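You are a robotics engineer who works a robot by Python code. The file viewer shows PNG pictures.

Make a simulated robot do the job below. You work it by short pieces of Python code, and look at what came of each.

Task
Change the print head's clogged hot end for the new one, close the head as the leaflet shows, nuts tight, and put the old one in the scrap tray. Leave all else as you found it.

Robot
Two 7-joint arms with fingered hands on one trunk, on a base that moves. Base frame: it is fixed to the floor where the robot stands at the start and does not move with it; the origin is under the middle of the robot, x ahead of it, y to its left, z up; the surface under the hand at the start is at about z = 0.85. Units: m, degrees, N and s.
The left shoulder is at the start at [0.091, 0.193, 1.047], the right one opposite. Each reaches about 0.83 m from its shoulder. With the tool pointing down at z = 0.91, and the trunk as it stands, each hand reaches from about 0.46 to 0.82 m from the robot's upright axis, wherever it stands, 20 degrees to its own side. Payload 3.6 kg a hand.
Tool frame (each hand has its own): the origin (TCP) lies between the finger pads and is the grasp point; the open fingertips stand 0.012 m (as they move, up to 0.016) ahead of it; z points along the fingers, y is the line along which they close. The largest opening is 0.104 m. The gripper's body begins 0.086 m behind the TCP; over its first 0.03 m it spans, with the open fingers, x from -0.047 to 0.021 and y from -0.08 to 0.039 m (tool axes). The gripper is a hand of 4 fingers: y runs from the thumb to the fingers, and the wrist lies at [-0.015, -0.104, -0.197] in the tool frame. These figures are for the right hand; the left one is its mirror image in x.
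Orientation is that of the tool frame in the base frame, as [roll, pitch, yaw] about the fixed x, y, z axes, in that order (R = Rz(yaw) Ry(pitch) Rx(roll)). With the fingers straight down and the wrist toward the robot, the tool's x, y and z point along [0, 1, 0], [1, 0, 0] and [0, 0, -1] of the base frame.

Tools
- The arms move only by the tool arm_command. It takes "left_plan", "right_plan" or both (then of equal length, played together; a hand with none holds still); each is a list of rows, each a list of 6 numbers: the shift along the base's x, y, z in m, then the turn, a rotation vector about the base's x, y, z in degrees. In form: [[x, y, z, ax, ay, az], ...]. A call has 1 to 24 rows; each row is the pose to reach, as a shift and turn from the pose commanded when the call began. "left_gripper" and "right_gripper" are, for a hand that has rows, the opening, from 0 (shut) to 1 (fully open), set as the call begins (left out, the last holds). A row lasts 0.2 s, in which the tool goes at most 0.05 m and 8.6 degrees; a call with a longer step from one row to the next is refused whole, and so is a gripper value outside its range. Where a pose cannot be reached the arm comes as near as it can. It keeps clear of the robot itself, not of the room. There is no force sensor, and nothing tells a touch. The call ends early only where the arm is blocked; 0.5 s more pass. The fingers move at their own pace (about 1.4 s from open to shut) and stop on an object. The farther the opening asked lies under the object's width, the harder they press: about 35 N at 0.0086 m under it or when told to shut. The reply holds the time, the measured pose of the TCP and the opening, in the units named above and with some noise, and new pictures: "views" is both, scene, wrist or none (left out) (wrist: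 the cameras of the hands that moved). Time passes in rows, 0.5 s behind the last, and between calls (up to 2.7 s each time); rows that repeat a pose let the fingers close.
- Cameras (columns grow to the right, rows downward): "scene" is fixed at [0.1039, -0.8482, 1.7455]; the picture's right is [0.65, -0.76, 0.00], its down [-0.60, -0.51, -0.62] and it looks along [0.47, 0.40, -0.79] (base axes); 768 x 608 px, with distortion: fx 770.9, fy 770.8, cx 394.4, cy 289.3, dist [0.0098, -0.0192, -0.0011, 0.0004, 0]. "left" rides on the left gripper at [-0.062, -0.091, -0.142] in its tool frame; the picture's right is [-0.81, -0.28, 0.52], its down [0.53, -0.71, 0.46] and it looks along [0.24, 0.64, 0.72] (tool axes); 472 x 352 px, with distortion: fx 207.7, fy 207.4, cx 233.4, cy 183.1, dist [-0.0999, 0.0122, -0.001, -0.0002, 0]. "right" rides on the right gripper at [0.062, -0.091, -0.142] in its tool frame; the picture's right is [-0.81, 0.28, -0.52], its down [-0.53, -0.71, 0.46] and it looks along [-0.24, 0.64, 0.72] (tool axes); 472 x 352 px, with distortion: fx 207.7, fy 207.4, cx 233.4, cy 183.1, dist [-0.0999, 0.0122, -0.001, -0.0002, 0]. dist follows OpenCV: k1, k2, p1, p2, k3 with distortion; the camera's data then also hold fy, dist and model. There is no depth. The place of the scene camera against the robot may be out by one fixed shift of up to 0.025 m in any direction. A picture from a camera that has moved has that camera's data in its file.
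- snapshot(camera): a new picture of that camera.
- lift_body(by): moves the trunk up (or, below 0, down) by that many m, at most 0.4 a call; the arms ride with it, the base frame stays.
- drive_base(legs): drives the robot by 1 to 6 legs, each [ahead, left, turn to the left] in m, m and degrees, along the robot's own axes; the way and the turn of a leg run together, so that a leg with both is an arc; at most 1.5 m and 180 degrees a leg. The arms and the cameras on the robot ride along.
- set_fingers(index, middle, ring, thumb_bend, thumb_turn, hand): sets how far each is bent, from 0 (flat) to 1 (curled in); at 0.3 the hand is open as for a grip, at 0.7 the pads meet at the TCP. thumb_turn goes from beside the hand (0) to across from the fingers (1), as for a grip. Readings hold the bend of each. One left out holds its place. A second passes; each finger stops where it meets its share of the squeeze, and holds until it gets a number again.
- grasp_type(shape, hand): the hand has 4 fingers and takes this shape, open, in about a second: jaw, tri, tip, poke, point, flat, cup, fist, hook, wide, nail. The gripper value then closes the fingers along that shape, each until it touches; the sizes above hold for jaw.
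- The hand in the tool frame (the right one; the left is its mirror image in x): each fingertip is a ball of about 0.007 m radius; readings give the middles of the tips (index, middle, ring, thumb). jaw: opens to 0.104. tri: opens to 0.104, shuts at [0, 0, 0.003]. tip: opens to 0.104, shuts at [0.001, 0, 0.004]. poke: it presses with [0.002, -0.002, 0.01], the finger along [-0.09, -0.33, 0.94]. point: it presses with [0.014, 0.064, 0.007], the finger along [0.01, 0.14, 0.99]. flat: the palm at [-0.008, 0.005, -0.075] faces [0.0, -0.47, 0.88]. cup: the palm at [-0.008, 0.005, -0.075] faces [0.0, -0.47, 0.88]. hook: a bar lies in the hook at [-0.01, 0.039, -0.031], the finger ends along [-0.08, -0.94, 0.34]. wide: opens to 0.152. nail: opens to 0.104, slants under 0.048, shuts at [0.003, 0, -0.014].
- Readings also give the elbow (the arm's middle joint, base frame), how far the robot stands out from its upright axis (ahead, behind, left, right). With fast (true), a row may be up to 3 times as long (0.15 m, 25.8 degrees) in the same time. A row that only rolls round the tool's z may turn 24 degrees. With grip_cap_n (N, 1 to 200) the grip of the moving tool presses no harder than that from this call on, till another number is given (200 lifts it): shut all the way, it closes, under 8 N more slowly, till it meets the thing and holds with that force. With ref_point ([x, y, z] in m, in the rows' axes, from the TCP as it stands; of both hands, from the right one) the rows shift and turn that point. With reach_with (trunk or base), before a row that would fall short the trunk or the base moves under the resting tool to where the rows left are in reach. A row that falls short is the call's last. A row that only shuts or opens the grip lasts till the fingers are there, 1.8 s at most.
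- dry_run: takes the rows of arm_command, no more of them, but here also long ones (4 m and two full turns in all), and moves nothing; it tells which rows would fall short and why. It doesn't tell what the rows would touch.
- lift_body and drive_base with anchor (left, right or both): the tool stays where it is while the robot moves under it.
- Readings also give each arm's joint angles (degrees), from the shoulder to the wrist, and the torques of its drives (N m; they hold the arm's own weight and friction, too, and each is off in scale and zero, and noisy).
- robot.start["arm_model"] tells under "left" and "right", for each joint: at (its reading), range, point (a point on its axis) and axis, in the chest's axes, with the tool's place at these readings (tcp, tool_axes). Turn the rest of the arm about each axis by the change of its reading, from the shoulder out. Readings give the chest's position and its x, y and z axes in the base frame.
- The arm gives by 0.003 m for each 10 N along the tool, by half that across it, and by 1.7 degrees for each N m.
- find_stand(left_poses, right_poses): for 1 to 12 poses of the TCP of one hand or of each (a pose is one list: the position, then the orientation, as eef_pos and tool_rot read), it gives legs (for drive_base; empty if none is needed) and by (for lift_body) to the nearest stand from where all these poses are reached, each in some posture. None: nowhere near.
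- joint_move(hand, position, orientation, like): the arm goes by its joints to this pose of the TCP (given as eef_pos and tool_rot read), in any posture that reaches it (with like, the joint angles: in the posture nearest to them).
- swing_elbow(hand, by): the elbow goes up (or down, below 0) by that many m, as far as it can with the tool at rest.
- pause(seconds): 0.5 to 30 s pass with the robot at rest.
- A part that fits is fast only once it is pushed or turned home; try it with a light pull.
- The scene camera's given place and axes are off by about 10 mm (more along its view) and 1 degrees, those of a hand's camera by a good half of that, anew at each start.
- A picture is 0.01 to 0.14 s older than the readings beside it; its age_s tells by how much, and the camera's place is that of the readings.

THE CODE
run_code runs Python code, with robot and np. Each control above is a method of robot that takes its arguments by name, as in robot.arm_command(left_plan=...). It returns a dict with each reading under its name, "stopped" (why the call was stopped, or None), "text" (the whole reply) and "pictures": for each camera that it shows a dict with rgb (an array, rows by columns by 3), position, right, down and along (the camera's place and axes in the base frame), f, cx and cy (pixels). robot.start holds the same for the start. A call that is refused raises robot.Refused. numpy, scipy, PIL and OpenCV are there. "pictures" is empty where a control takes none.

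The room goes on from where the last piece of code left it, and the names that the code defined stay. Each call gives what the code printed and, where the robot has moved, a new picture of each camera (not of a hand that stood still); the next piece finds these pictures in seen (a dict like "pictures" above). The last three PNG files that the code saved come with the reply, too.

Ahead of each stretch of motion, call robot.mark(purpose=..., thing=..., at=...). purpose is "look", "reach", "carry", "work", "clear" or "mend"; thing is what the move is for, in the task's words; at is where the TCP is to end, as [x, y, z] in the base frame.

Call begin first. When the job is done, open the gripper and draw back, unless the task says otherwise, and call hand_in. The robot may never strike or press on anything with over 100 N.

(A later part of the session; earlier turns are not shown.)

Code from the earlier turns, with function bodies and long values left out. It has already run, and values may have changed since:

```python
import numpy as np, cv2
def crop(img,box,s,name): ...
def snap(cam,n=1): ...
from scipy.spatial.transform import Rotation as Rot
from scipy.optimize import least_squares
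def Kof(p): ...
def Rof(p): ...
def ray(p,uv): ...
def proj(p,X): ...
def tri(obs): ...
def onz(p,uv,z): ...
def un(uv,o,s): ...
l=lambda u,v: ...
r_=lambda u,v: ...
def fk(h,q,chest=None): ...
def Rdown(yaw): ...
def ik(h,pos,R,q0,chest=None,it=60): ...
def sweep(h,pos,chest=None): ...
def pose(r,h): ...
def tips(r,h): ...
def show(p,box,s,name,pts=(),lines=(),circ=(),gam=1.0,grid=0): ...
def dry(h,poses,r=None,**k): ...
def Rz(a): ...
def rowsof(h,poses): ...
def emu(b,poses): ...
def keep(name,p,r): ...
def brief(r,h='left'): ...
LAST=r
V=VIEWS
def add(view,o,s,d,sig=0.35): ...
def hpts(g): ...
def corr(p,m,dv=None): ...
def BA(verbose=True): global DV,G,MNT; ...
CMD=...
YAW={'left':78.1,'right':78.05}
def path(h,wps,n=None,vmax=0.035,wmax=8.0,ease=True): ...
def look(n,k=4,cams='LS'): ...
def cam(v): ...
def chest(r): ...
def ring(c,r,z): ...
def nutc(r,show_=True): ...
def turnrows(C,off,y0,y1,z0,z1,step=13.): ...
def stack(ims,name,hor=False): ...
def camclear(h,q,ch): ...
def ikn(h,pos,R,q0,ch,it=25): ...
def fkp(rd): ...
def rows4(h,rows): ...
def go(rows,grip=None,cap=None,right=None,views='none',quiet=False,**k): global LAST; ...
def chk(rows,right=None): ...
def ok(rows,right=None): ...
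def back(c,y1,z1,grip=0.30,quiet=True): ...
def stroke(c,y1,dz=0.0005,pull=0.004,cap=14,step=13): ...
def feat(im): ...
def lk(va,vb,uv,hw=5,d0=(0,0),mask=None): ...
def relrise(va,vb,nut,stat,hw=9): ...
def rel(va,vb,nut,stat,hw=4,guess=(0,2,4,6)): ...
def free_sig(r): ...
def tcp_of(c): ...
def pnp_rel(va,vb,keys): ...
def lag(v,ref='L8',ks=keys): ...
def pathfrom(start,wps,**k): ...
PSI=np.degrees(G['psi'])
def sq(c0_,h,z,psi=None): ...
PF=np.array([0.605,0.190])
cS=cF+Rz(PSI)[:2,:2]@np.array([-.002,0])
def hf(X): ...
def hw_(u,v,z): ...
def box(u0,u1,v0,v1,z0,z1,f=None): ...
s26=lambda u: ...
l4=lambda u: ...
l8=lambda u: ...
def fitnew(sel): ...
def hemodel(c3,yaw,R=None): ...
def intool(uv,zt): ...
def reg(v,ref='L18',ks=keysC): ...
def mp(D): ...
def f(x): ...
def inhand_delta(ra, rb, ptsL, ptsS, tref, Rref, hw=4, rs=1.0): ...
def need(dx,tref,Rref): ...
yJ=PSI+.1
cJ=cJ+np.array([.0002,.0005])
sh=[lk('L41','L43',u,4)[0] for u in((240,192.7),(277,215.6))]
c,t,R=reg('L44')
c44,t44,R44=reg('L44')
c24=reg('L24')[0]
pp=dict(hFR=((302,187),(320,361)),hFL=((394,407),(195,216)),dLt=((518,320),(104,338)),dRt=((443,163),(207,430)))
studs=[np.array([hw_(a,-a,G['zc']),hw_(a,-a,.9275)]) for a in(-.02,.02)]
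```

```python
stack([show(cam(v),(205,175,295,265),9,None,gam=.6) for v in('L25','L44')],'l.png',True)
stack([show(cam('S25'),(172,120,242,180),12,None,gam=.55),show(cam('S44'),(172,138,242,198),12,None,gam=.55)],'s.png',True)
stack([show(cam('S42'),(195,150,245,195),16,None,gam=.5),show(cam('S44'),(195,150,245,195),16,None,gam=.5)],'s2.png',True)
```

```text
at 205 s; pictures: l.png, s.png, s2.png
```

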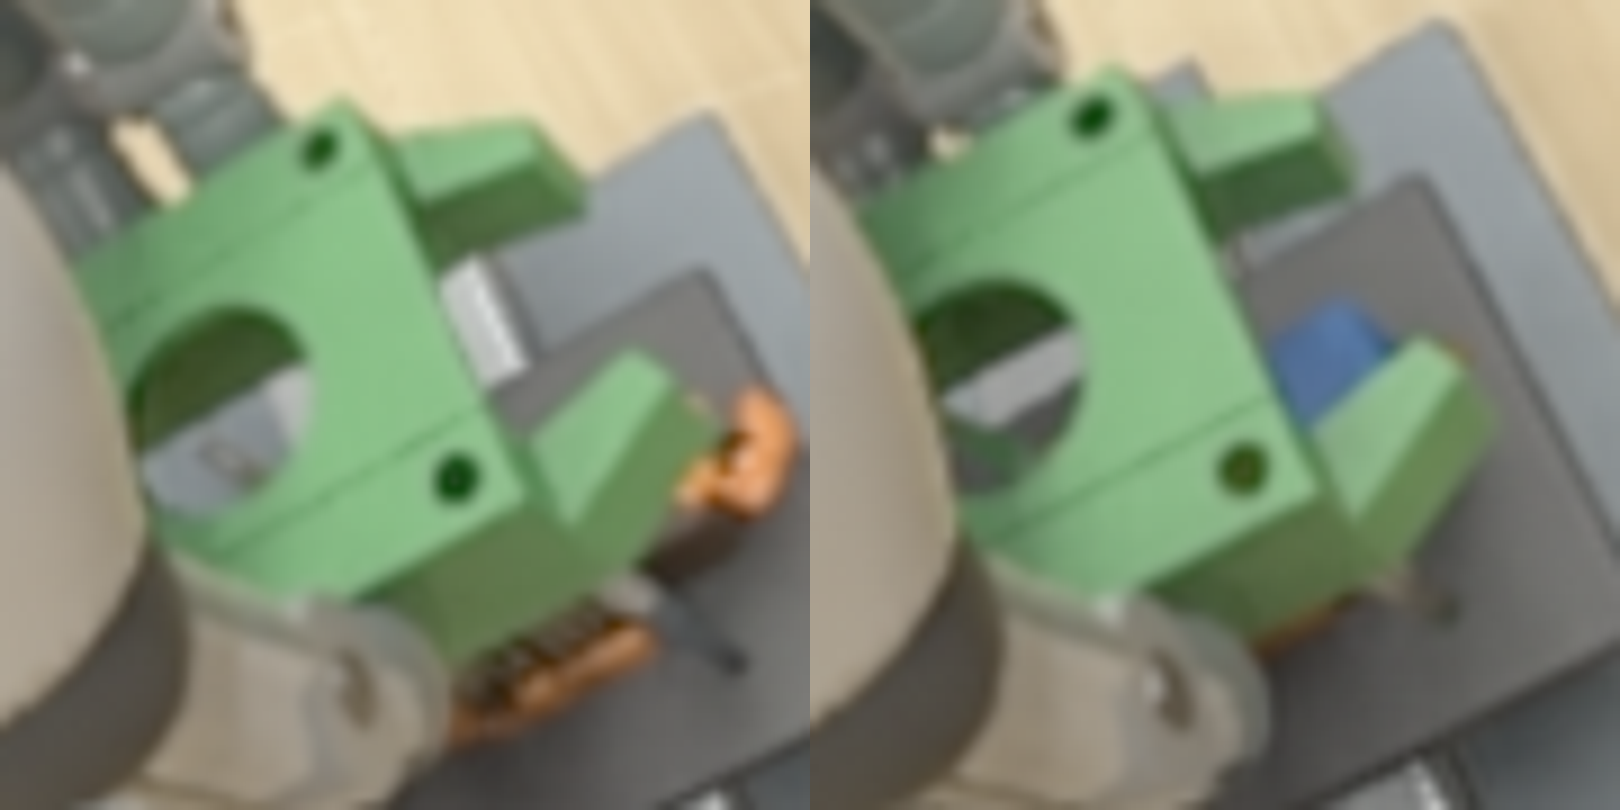

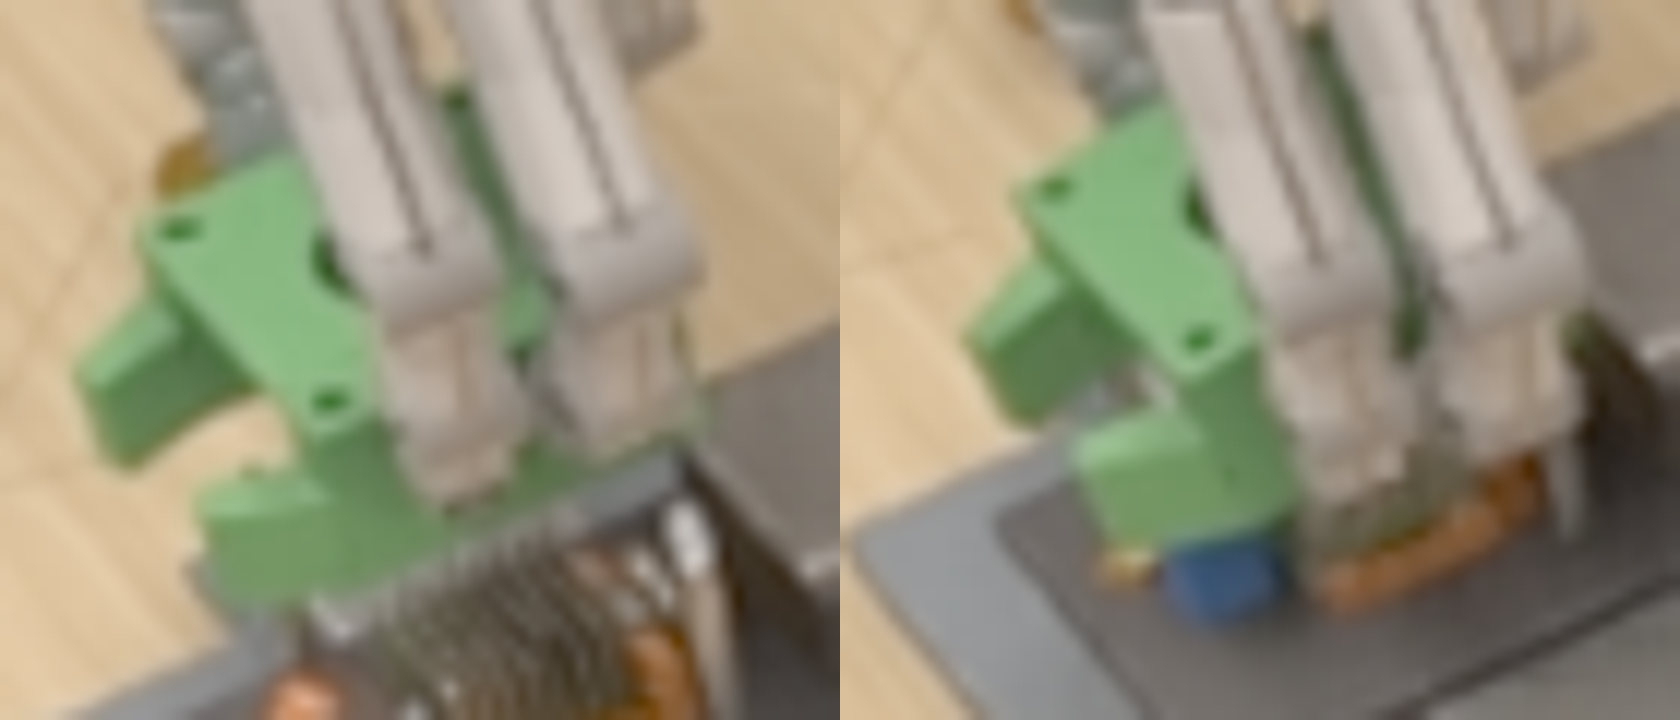

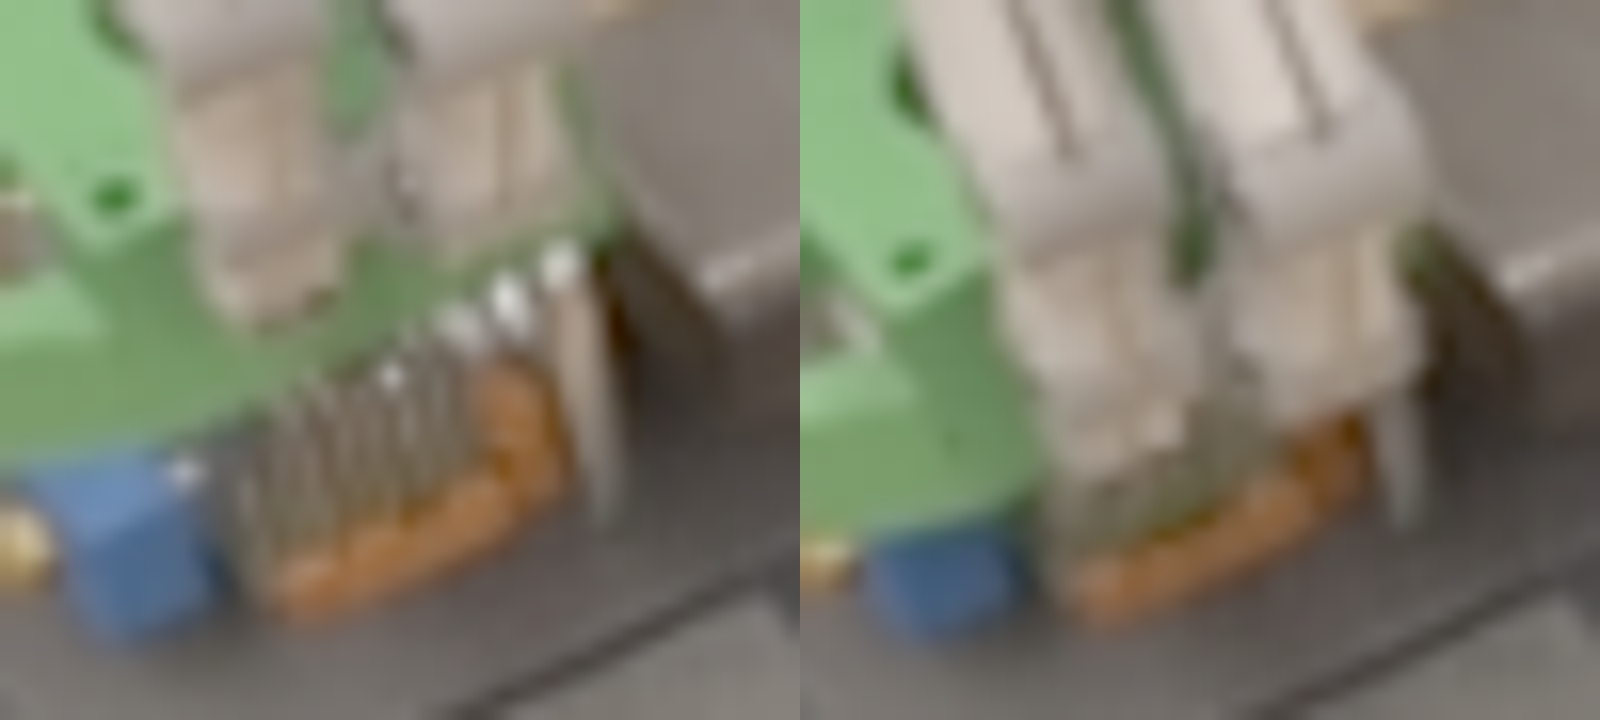

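```python
fL25=dict(hFR=(319,149),hFL=(455,479),cFR=(343,94),cFL=(524,497),dRo=(527,118),dRi=(537,155),dRib=(587,208),dLi=(636,349),dLo=(673,378),dLob=(725,428),big=(222,412))
fL44=dict(hFR=(281,117),hFL=(432,469),cFR=(305,60),cFL=(508,492),dRo=(505,95),dRi=(508,133),dRib=(545,188),dLi=(615,335),dLo=(655,367),dLob=(690,418),big=(181,387))
fS25=dict(hFL=(178,228),hFR=(330,400),cFL=(135,222),cFR=(320,437),dLo=(73,365),dLi=(95,392),dLib=(128,470),dRi=(195,492),dRo=(212,522),dRob=(238,612),hRL=(455,98),cRRb=(712,420))
fS44=dict(hFL=(215,187),hFR=(357,340),cFL=(172,180),cFR=(348,380),dLo=(122,325),dLi=(145,350),dLib=(180,428),dRi=(232,440),dRo=(247,467),dRob=(275,552),hRL=(478,38),cRRb=(755,332))
def smodel(D):
    a,ud,vi,vo,zd,zb=D/1000; M=dict(hFR=(-.02,-.02,0),hFL=(-.02,.02,0),hRL=(.02,.02,0),hRR=(.02,-.02,0),cFR=(-a,-a,0),cFL=(-a,a,0),cRRb=(a,-a,zb),big=(0,0,0))
    for sd,sg in(('L',1),('R',-1)):
        for k,v in(('i',vi),('o',vo)): M['d'+sd+k]=(ud,sg*v,zd); M['d'+sd+k+'b']=(ud,sg*v,zb)
    return {k:np.array(v) for k,v in M.items()}
c25=reg('L25')[0]
def P6(x,X): return hw_(*(x[:3]/1000+Rot.from_rotvec(np.radians(x[3:])).as_matrix()@X))
def f(x):
    M=smodel(x[:6]); o=[]
    for c,fs,org,sc,p in((c25,fL25,(205,175),9,x[6:12]),(cam('S25'),fS25,(172,120),12,x[6:12]),(c44,fL44,(205,175),9,x[12:18]),(cam('S44'),fS44,(172,138),12,x[12:18])):
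        for k,uv in fs.items(): o+=list(proj(c,P6(p,M[k]))[0]-un(uv,org,sc)-(x[18:20] if sc==12 else 0))
    return np.r_[o,x[18:20]/3]
s=least_squares(f,[25,-40,11,16,-10,-28,0,0,965,0,0,0,0,0,940,0,0,0,0,0.]); x=s.x; SD=x[:6]
print('dims',x[:6].round(1),'rms',np.sqrt(np.mean(s.fun**2)),'off',x[18:]); print('ref25',x[6:12].round(2)); print('now',x[12:18].round(2))
for nm,(u,v) in dict(A=(-20,20),B=(20,-20)).items():
    Rr=Rot.from_rotvec(np.radians(x[15:18])).as_matrix()
    for z in(927.5,915): print('stud',nm,z,'in shroud frame',(Rr.T@(np.array([u,v,z])-x[12:15])).round(1))
```

```text
L25 tcp [ 0.6013 -0.0381  0.9627] rot [-0.07 -0.05  0.27] res 0.16 8
dims [ 24.8 -38.6  12.4  17.1 -10.7 -24.9] rms 0.4832101721905238 off [0.6348 0.6357]
ref25 [  0.08   0.94 963.59   0.11  -0.27   1.27]
now [ -1.47   1.44 938.98  -3.85  -4.72   1.02]
stud A 927.5 in shroud frame [-19.   19.6  -8.7]
stud A 915 in shroud frame [-20.   20.4 -21.1]
stud B 927.5 in shroud frame [ 20.  -20.9 -14.6]
stud B 915 in shroud frame [ 19.  -20.1 -27.1]
at 205 s; pictures: none, as the robot has not moved
```

```python
def go6(poses,grip=None,cap=None,quiet=False):
    global LAST
    a={'left_plan':rowsof('left',poses)}
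    t=robot.dry_run(**a)['text']
    if not t.startswith('every row'): raise RuntimeError(t)
    if grip is not None: a['left_gripper']=float(grip)
    if cap is not None: a['grip_cap_n']=cap
    r=robot.arm_command(views='none',**a); LAST=r; CMD['left']=(np.array(poses[-1][0]),poses[-1][1])
    p,R=pose(r,'left'); e=p-CMD['left'][0]; er=np.degrees(Rot.from_matrix(R@CMD['left'][1].T).as_rotvec())
    if not quiet: brief(r); print('  err mm',(e*1000).round(1),'fk err',((fkp(r)-CMD['left'][0])*1000).round(1),'deg',er.round(2))
    if r['stopped']: raise RuntimeError(r['text'][:500])
    return r
def interp(p1,R1,us):
    p0,R0_=CMD['left']; w=Rot.from_matrix(R1@R0_.T).as_rotvec()
    return [(p0+(p1-p0)*u,Rot.from_rotvec(w*u).as_matrix()@R0_) for u in us]
def T6(x): return hw_(*(np.array(x[:3])/1000)),Rz(PSI)@Rot.from_rotvec(np.radians(x[3:])).as_matrix()
ps,Rs=T6(x[12:18]); pin=R44.T@(ps-t44); Rin=R44.T@Rs
X25=x[6:12].copy()
def handfor(z,pin,Rin,du=0,dv=0):
    pd,Rd=T6([.1+du,.25+dv,z,X25[3],X25[4],1.05]); Rh=Rd@Rin.T; return pd-Rh@pin,Rh
VO=np.array([0,-.0013,.0012]); VR=Rot.from_rotvec(np.radians([-.1,0,.2])).as_matrix()
ph,Rh=handfor(944,pin,Rin); print(ph,np.degrees(Rot.from_matrix(Rh@Rdown(PSI).T).as_rotvec()))
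robot.mark(purpose='mend',thing='green shroud: free it and level it',at=[float(v) for v in ph])
p0,R0_=CMD['left']; ps_=[(p0+[0,0,.006],R0_)]; sv=CMD['left']; CMD['left']=ps_[0]; ps_+=interp(ph-VO,VR.T@Rh,[.35,.7,1.]); CMD['left']=sv
r=go6(ps_)
look('45',k=8); c45,t45,R45=reg('L45')
stack([show(cam(v),(205,175,295,265),9,None,gam=.6) for v in('L44','L45')],'l.png',True)
stack([show(cam('S44'),(172,138,242,198),12,None,gam=.55),show(cam('S45'),(172,138,242,198),12,None,gam=.55)],'s.png',True)
```

```text
[ 0.601  -0.0401  0.9326] [4.2951 3.3785 0.37  ]
stopped None t 206.6 left [0.6012, -0.0399, 0.9318] [-176.1, 4.0, -11.8] w 0.0423 q [130.6, 44.7, -86.0, 99.8, 117.7, -72.1, -35.2]
  tips [[-0.0077, 0.0275, 0.0063], [0.008, 0.0284, 0.004], [0.0245, -0.0037, -0.0641], [0.0005, -0.0318, 0.0037]] bend [0.53, 0.54, 1.0, 0.52, 1.0] tq [15.73, -0.84, 6.36, -0.75, 0.47, 0.5, 0.06] elbow [0.5125, 0.2944, 1.0963] chest [0.178, -0.0343, 1.0781]
  err mm [ 0.2 -1.1  0.4] fk err [-1.8 -1.3  1.2] deg [ 0.25 -0.27  0.08]
L45 tcp [ 0.6011 -0.0396  0.9328] rot [4.59 3.09 0.32] res 0.13 9
at 207 s; pictures: scene, left, l.png, s.png
```

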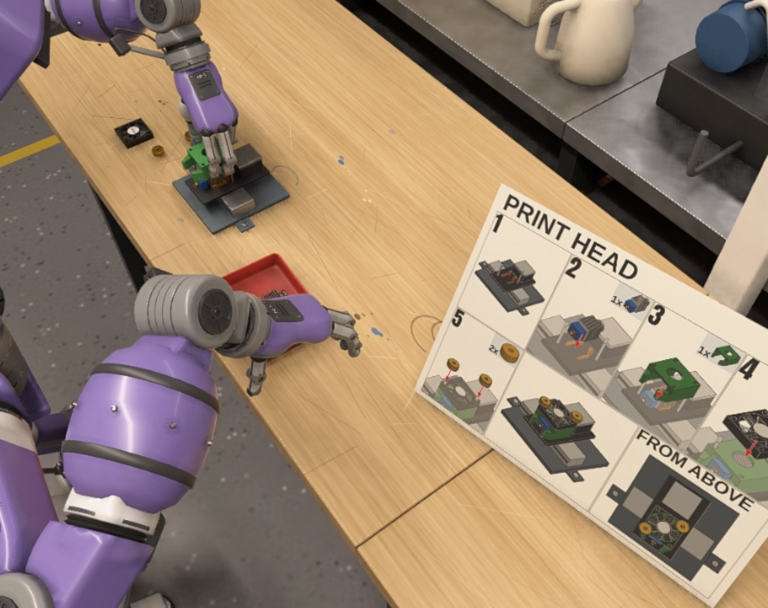

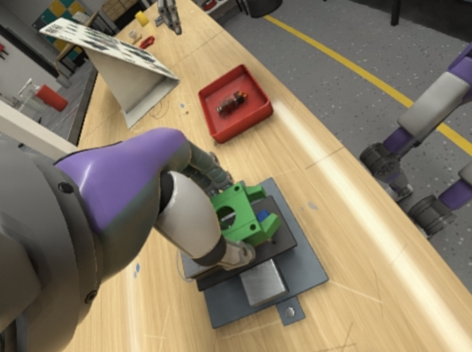

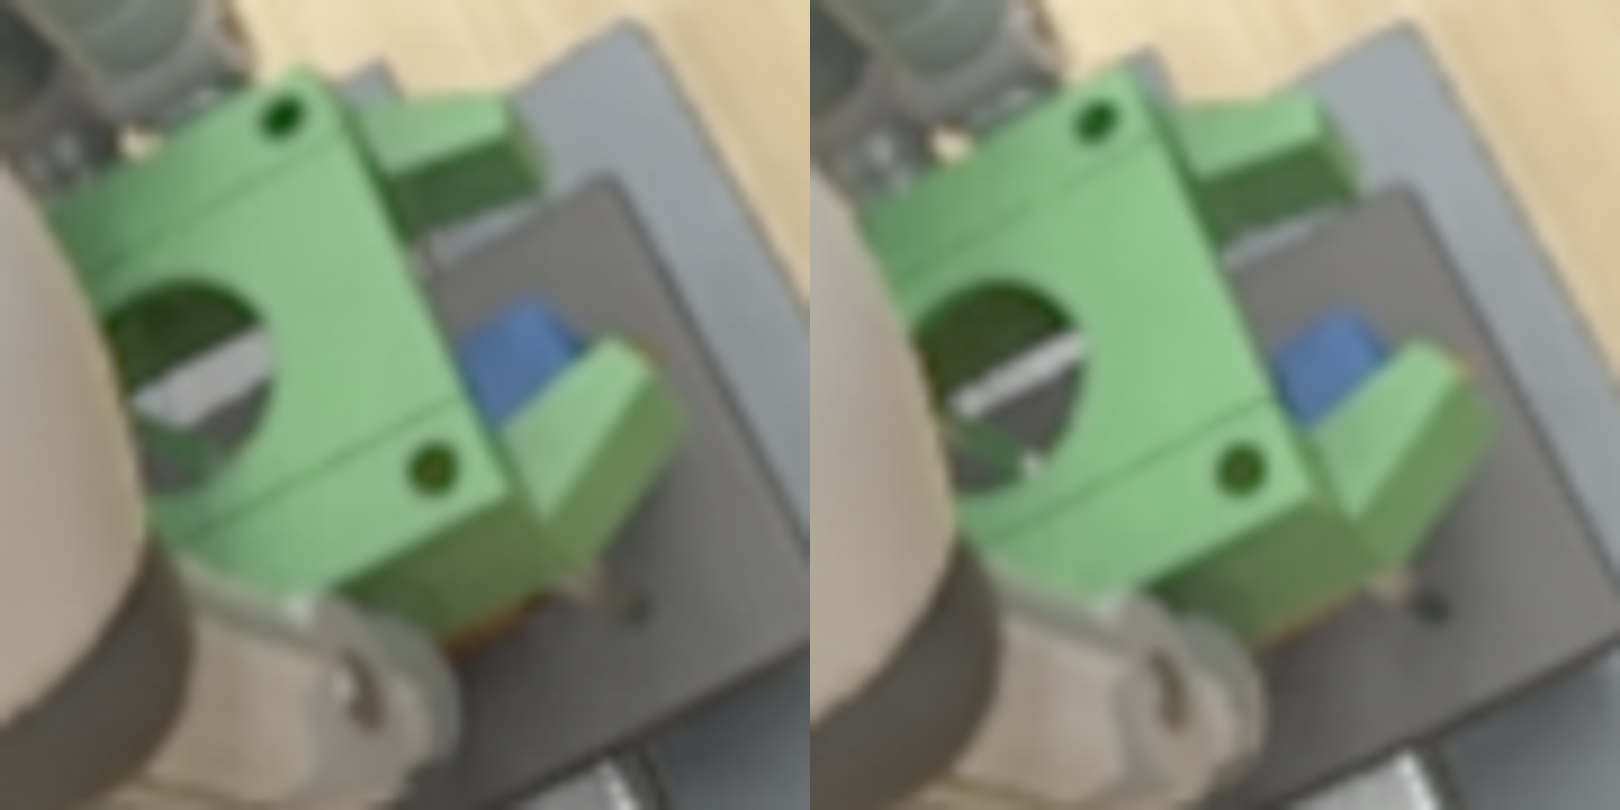

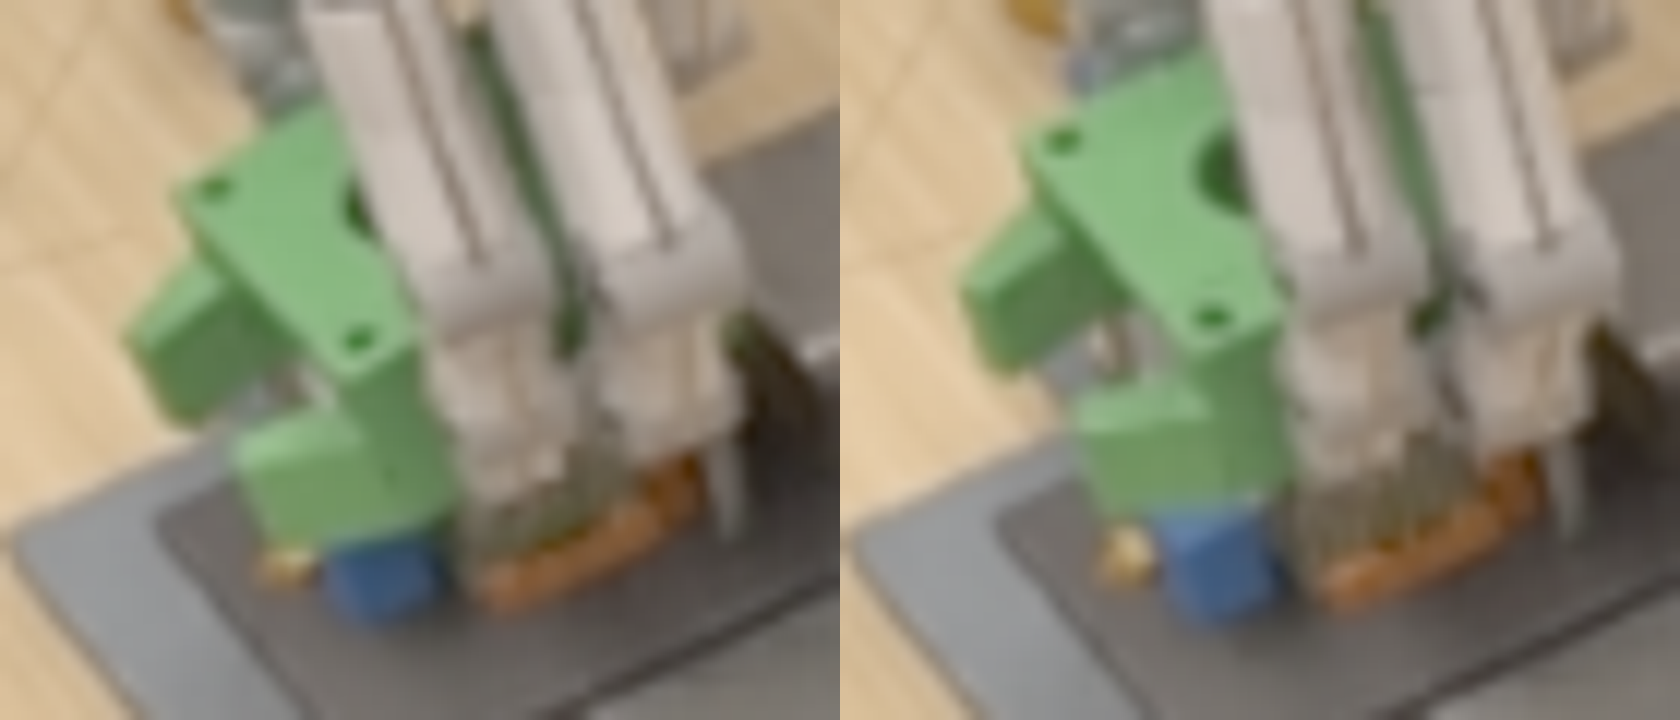

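```python
SOFF=x[18:20].copy(); M44=smodel(SD)
def shroudfit(n,x0,refL='L44',refS='S25'):
    c,t,R=reg('L'+n); ob=[]
    for k in('hFR','hFL','dRo','dLi','dLo','cFL'):
        ua=np.array(un(fL44[k],(205,175),9)); g=proj(c,P6(x0,M44[k]))[0]-proj(c44,P6(X44,M44[k]))[0]
        d,q=lk('L44','L'+n,ua,4,g)
        if q>.93: ob.append((c,k,proj(c44,P6(X44,M44[k]))[0]+d))
    for k in('hFR','hFL','dLo','dLib','dRi'):
        ua=np.array(un(fS25[k],(172,120),12)); cs=cam('S25'); g=proj(cs,P6(x0,M44[k]))[0]-proj(cs,P6(X25,M44[k]))[0]
        d,q=lk('S25','S'+n,ua,3,g)
        if q>.93: ob.append((cs,k,proj(cs,P6(X25,M44[k]))[0]+d))
    s=least_squares(lambda p:np.r_[np.concatenate([(proj(c_,P6(p,M44[k]))[0]-u)/.2 for c_,k,u in ob]),(p[3:]-x0[3:])/2],x0,loss='soft_l1')
    print('shroud',s.x.round(2),'n',len(ob),'res',round(np.abs(s.fun[:-3]).mean()*.2,2)); return s.x,t,R
X44=x[12:18].copy()
xs,t,R=shroudfit('45',np.array([.1,.25,944,.1,-.3,1.05]))
```

```text
L45 tcp [ 0.6011 -0.0396  0.9328] rot [4.59 3.09 0.32] res 0.13 9
shroud [  0.46   0.07 942.66   0.79  -0.52   0.91] n 8 res 0.1
at 207 s; pictures: none, as the robot has not moved
```

```python
robot.mark(purpose='carry',thing='green shroud onto the studs',at=[0.601,-0.040,0.899])
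p0,R0_=CMD['left']; Rn=Rot.from_rotvec(np.radians([-.5,.25,0])).as_matrix()@R0_
r=go6(interp(p0+[-.0002,.0001,-.008],Rn,[.25,.5,.75,1]))
look('46',k=6); xs,t,R=shroudfit('46',xs+[0,0,-8,-.5,.2,0])
stack([show(cam('L46'),(205,175,295,265),8,None,gam=.6),show(cam('S46'),(172,138,242,198),12,None,gam=.55)],'l.png',True)
```

```text
stopped None t 207.8 left [0.598, -0.0394, 0.9233] [-176.6, 4.3, -11.9] w 0.0423 q [129.4, 45.1, -86.1, 100.1, 117.4, -71.3, -35.7]
  tips [[-0.0077, 0.0275, 0.0063], [0.008, 0.0284, 0.004], [0.0245, -0.0037, -0.0641], [0.0005, -0.0318, 0.0037]] bend [0.53, 0.54, 1.0, 0.52, 1.0] tq [14.89, -0.52, 6.28, -0.91, 0.42, 0.54, 0.07] elbow [0.5079, 0.2987, 1.0908] chest [0.178, -0.0344, 1.0781]
  err mm [-2.8 -0.7 -0.1] fk err [-2.3 -0.9  0.4] deg [ 0.32 -0.13  0.01]
L46 tcp [ 0.6005 -0.0394  0.9248] rot [4.33 3.38 0.31] res 0.12 9
shroud [ -0.24   0.29 935.22   0.75  -0.96   0.71] n 5 res 0.13
at 208 s; pictures: scene, left, l.png
```

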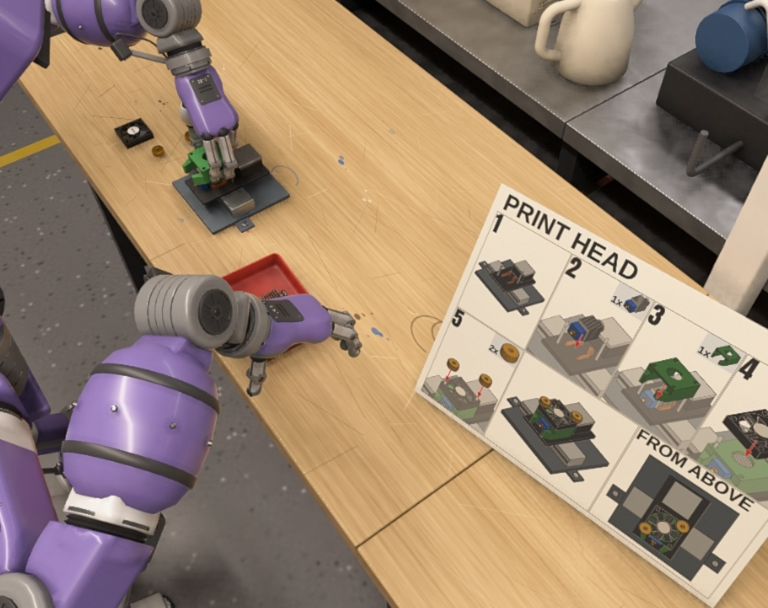

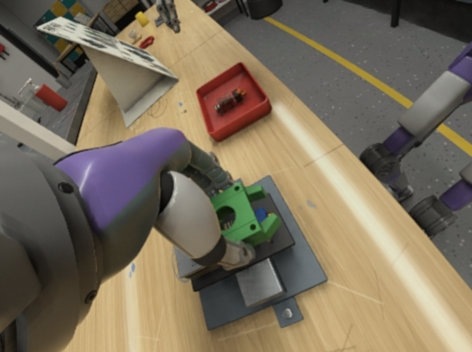

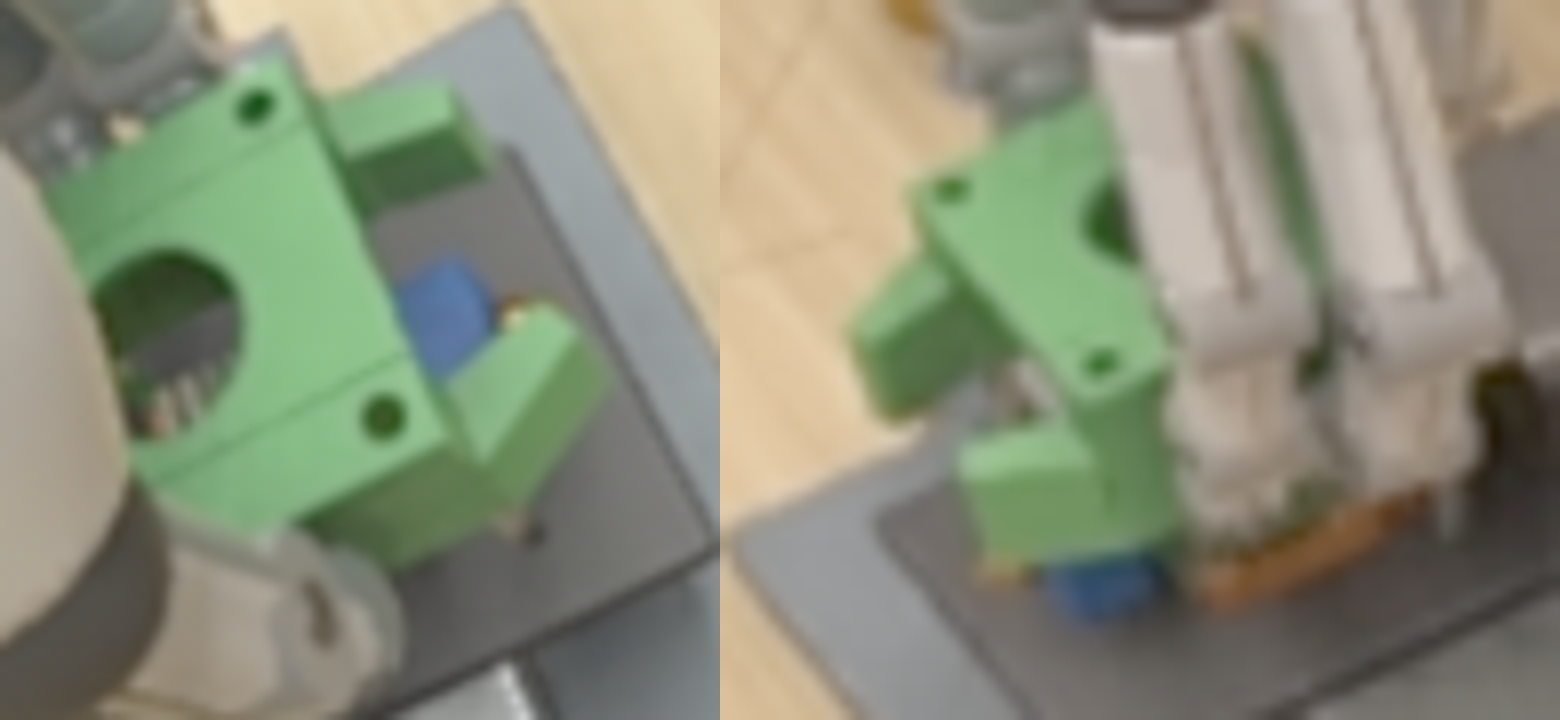

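```python
def handshift(a,b,uvs=((236.7,187.8),(252.4,226.5),(272.5,212))): return np.array([lk(a,b,u,4)[0] for u in uvs])
for i,(dz,us) in enumerate(((-.011,[.25,.5,.75,1]),(-.010,[.33,.66,1]))):
    p0,R0_=CMD['left']; r=go6(interp(p0+[.0002*(i==0),0,dz],R0_,us)); look('47%d'%i,k=4,cams='L'); c,t,R=reg('L47%d'%i); sh=handshift('L46','L47%d'%i); print(sh.round(2).tolist())
    if r['left_joint torques'][0]<13.6 or np.abs(sh[[0,2]]).max()>.6: break
else:
    p0,R0_=CMD['left']; r=go6(interp(p0+[0,0,-.0062],R0_,[.45,.8,1]))
look('48',k=6); c,t,R=reg('L48'); print(handshift('L46','L48').round(2).tolist())
stack([show(cam(v),(190,160,310,290),6,None,gam=.6) for v in('L24','L48')],'l.png',True)
stack([show(cam(v),(175,145,245,205),10,None,gam=.6) for v in('S24','S48')],'s.png',True)
```

```text
stopped None t 208.9 left [0.6004, -0.0405, 0.913] [-176.5, 4.3, -11.9] w 0.0423 q [128.1, 45.3, -86.4, 100.5, 116.4, -70.3, -36.1]
  tips [[-0.0077, 0.0275, 0.0063], [0.008, 0.0284, 0.004], [0.0245, -0.0037, -0.0641], [0.0005, -0.0318, 0.0037]] bend [0.53, 0.54, 1.0, 0.52, 1.0] tq [15.08, 0.09, 6.37, -0.16, 0.46, 0.53, 0.09] elbow [0.5095, 0.2982, 1.0837] chest [0.1781, -0.0343, 1.0781]
  err mm [-0.6 -1.8  0.6] fk err [-2.3 -0.7 -0.1] deg [ 0.42 -0.15  0.01]
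L470 tcp [ 0.6006 -0.0394  0.9131] rot [4.24 3.38 0.27] res 0.11 9
[[-0.04, 0.03], [0.99, -1.02], [0.97, 0.13]]
L48 tcp [ 0.6006 -0.0394  0.9131] rot [4.23 3.39 0.27] res 0.11 9
[[-0.05, 0.03], [0.98, -1.02], [0.98, 0.14]]
at 209 s; pictures: scene, left, l.png, s.png
```

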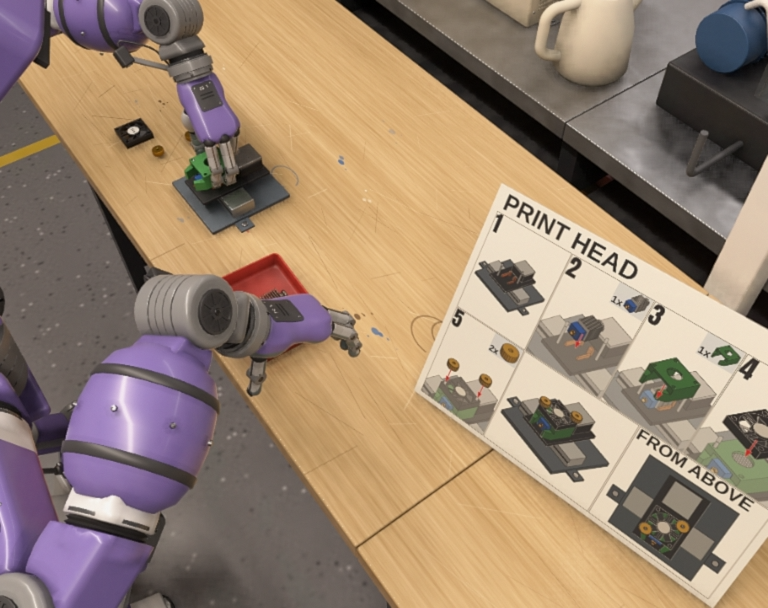

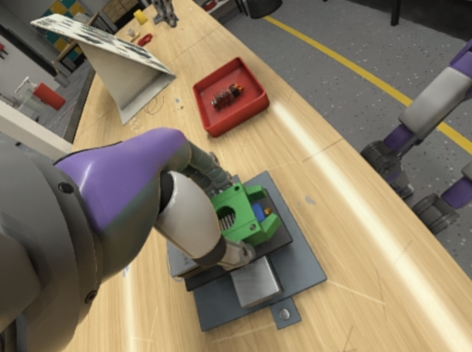

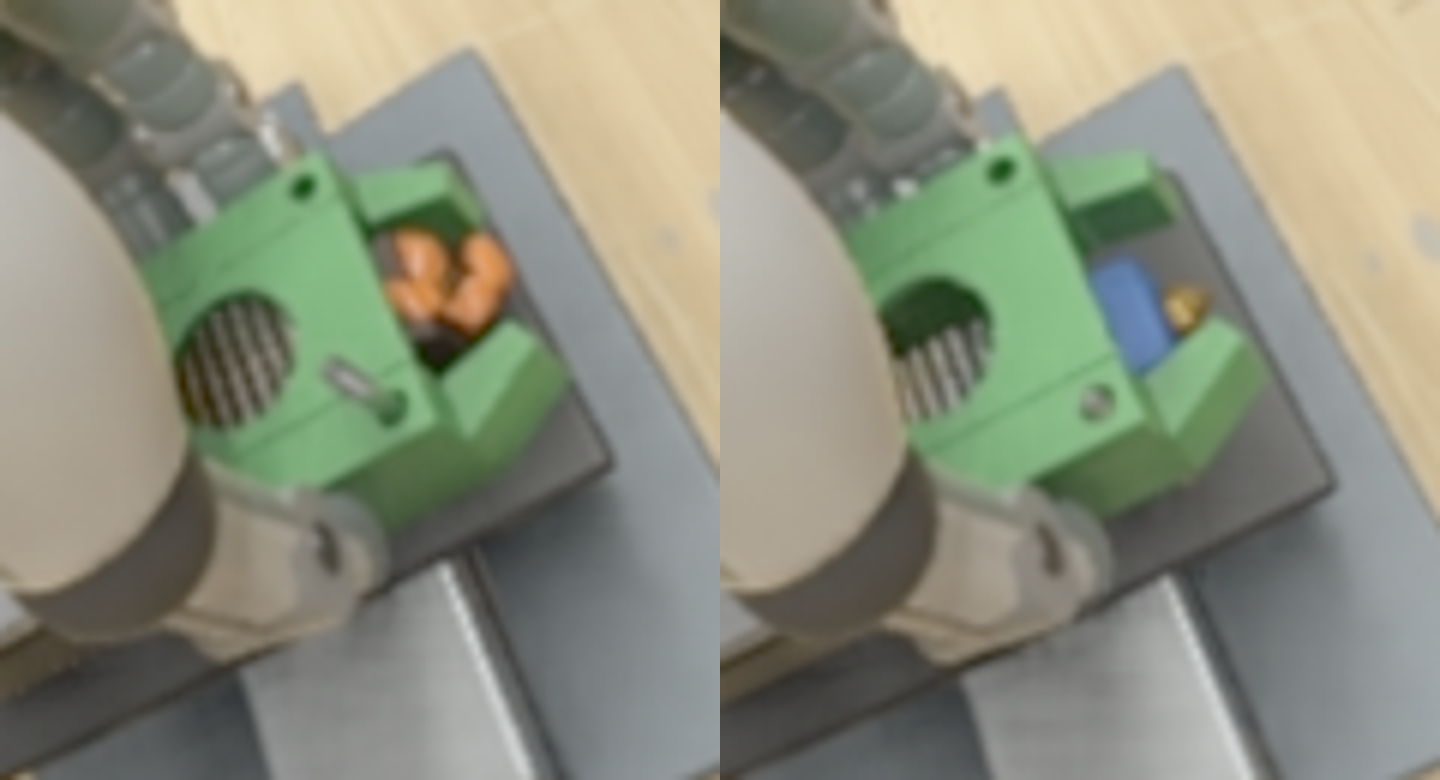

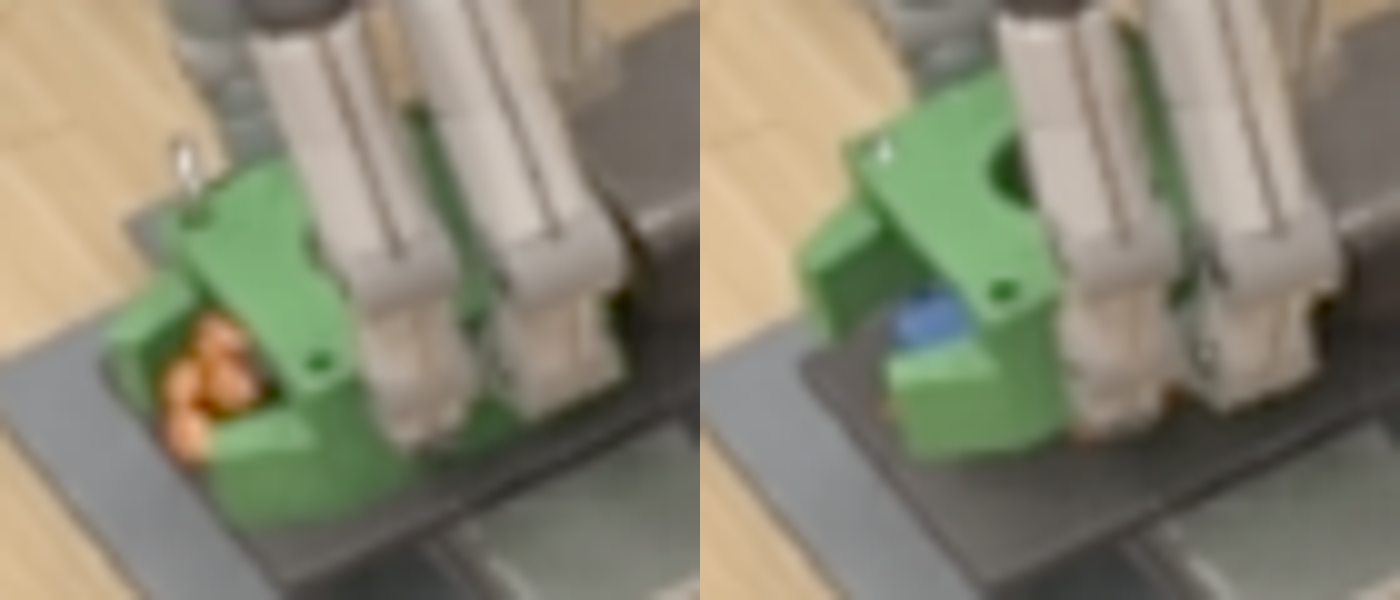

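```python
p0,R0_=CMD['left']; r=go6(interp(p0+[0,0,-.0152],R0_,[.22,.45,.68,.87,1]))
look('49',k=6); c,t,R=reg('L49'); print(handshift('L46','L49').round(2).tolist())
stack([show(cam(v),(190,160,310,290),6,None,gam=.6) for v in('L24','L49')],'l.png',True)
stack([show(cam(v),(175,145,245,205),10,None,gam=.6) for v in('S24','S49')],'s.png',True)
print([lk('S24','S49',u,3) for u in((186,179),(196,188),(207,181),(199,197))])
```

```text
stopped None t 210.2 left [0.6006, -0.0402, 0.8989] [-176.6, 4.2, -11.8] w 0.0437 q [126.5, 45.4, -86.7, 100.8, 115.2, -69.1, -36.6]
  tips [[-0.0099, 0.0282, 0.0037], [0.0082, 0.0275, 0.0036], [0.0245, -0.0037, -0.0641], [-0.0018, -0.0315, 0.0031]] bend [0.54, 0.54, 1.0, 0.54, 1.0] tq [14.07, 0.24, 5.94, -0.14, 0.24, 0.3, 0.06] elbow [0.5106, 0.2974, 1.0783] chest [0.1779, -0.0343, 1.0782]
  err mm [-0.4 -1.5  1.7] fk err [-2.3 -1.2  1.8] deg [ 0.3  -0.22  0.11]
L49 tcp [ 0.601  -0.0398  0.8989] rot [4.14 3.32 0.24] res 0.12 10
[[-1.08, -0.56], [0.97, -1.7], [-0.05, -1.29]]
[(array([ 0.1812, -0.6561]), np.float64(0.965691422219068)), (array([ 2.432 , -0.3769]), np.float64(0.5047762104330129)), (array([ 0.7387, -0.6446]), np.float64(0.9716642206305843)), (array([0.0463, 0.0128]), np.float64(0.8986169223113782))]
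at 210 s; pictures: scene, left, l.png, s.png
```

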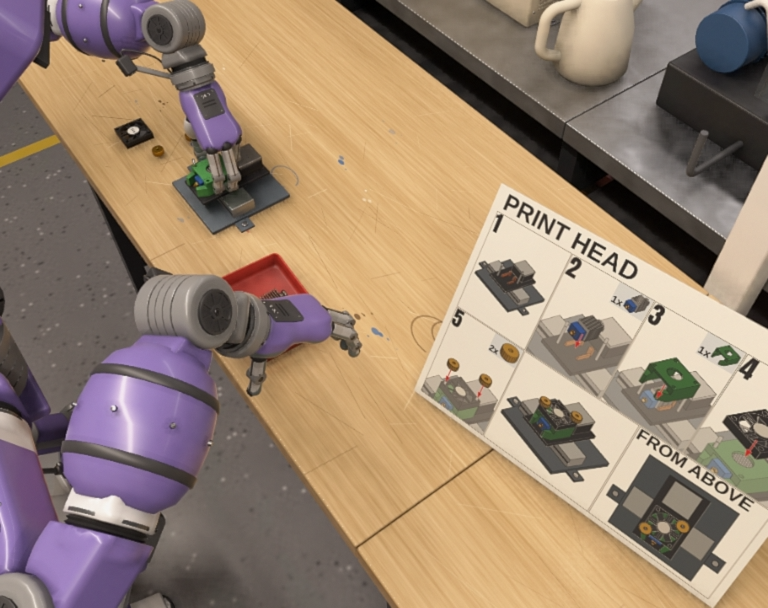

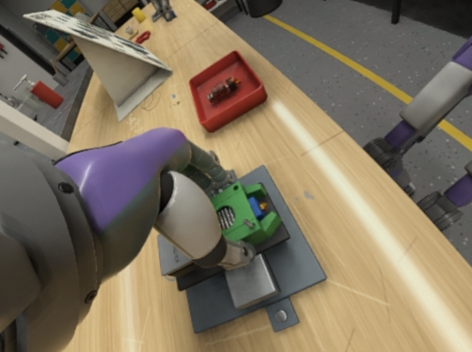

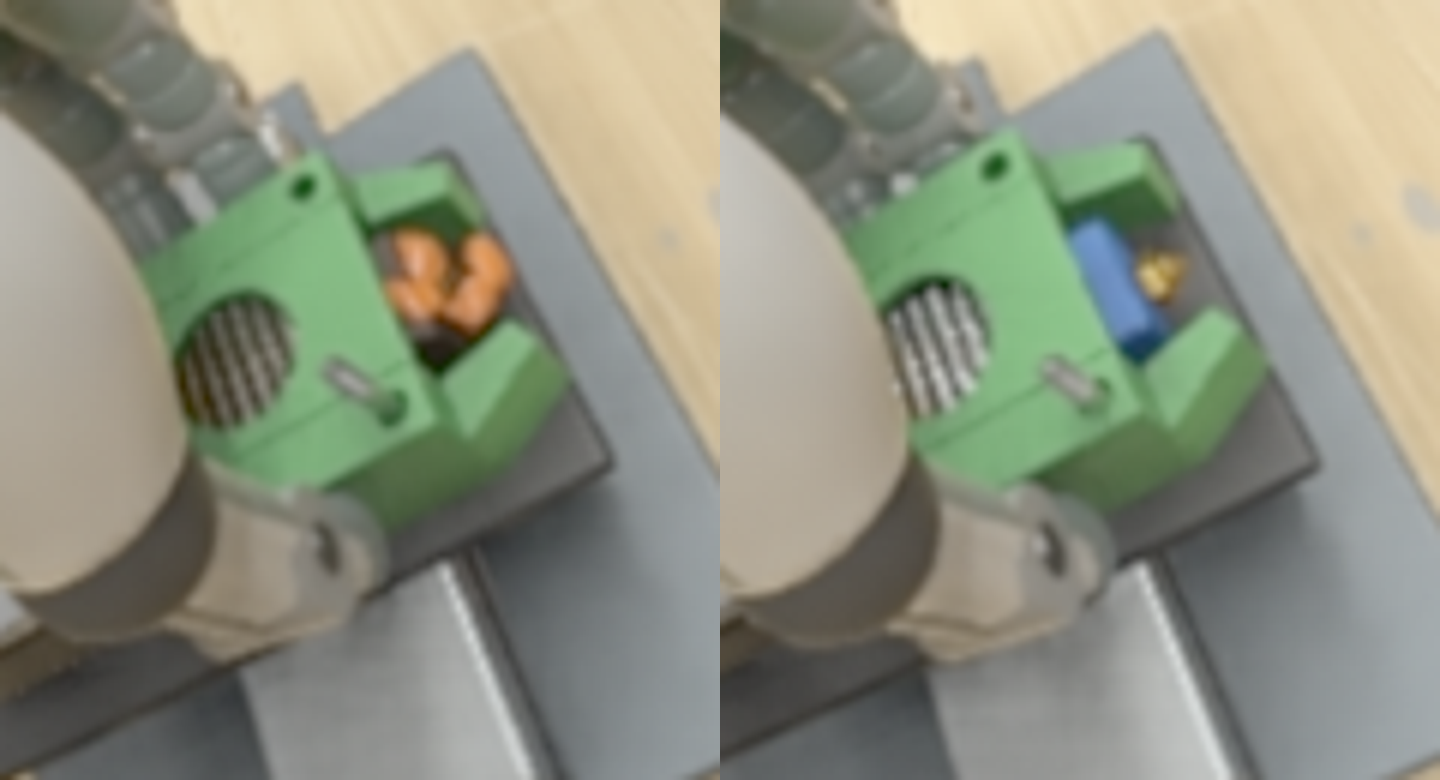

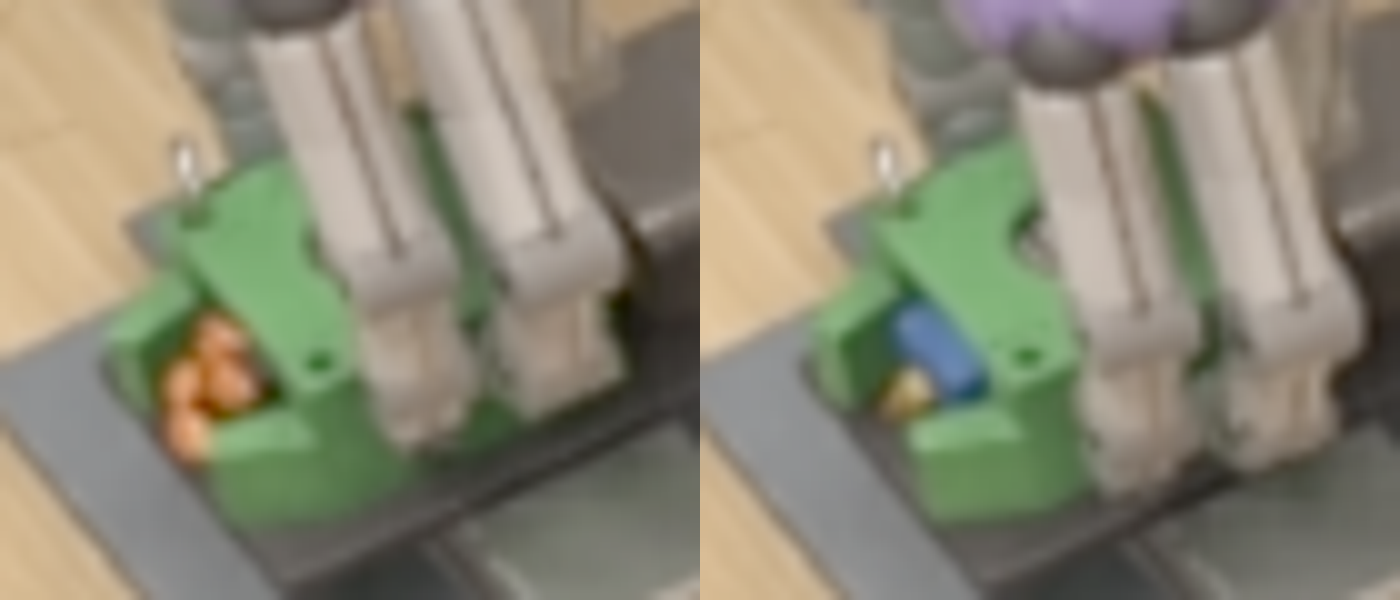

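```python
robot.mark(purpose='clear',thing='green shroud on the head',at=[0.601,-0.038,0.945])
p0,R0_=CMD['left']
r=go6([(p0+[0,0,.0005],R0_),(p0+[0,0,.001],R0_),(p0+[0,0,.006],R0_)]+interp(np.array([cS[0],cS[1],.946]),Rdown(PSI),[.35,.7,1]),grip=.64,quiet=True); YAW['left']=PSI
look('50',k=4)
robot.mark(purpose='reach',thing='fan',at=[float(PF[0]),float(PF[1]),0.861])
rows=path('left',[(.602,-.015,.953,PSI),(.604,.10,.94,PSI),(PF[0],PF[1]-.004,.902,PSI),(PF[0],PF[1],.88,PSI)],vmax=.036)
rows+=[(PF[0],PF[1],.867,PSI),(PF[0],PF[1],.8607,PSI)]
ok(rows); r=go(rows)
look('51',k=6)
print([lk('L22','L51',u,5) for u in((243,192),(258.5,228),(232,220.5))])
print([lk('S21','S51',u,3) for u in((186,179),(207,181),(218,157),(213,169))])
stack([show(cam(v),(180,150,245,205),11,None,gam=.6) for v in('S21','S51')],'s.png',True)
stack([show(cam(v),(180,160,310,300),5,None,gam=.6) for v in('L22','L51')],'l.png',True)
```

```text
stopped None t 215.1 left [0.605, 0.19, 0.8624] [179.9, 0.0, -11.9] w 0.068 q [111.8, 78.2, -76.7, 100.5, 122.5, -78.1, -71.4]
  tips [[-0.009, 0.0401, 0.0043], [0.0086, 0.0407, 0.004], [0.025, -0.0075, -0.0557], [-0.0001, -0.0419, 0.0024]] bend [0.45, 0.44, 0.95, 0.43, 0.99] tq [10.05, 2.79, 5.96, 0.42, 0.57, 0.16, 0.05] elbow [0.3859, 0.4267, 1.0527] chest [0.178, -0.0343, 1.0782]
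  err mm [0.  0.  1.7] fk err [-1.2 -0.8  1.1] deg [-0.1   0.02  0.3 ]
[(array([-0.0486, -2.6819]), np.float64(0.9834180540947616)), (array([-0.9978, -3.1733]), np.float64(0.9978858603448442)), (array([ 0.8816, -0.4926]), np.float64(0.4836241987037685))]
[(array([ 0.0865, -0.4011]), np.float64(0.9832082919919254)), (array([ 0.1707, -0.5764]), np.float64(0.9837088972766385)), (array([-0.0124, -0.7119]), np.float64(0.9910694053183321)), (array([-1.1666, -0.8311]), np.float64(0.704441591888044))]
at 215 s; pictures: scene, left, s.png, l.png
```

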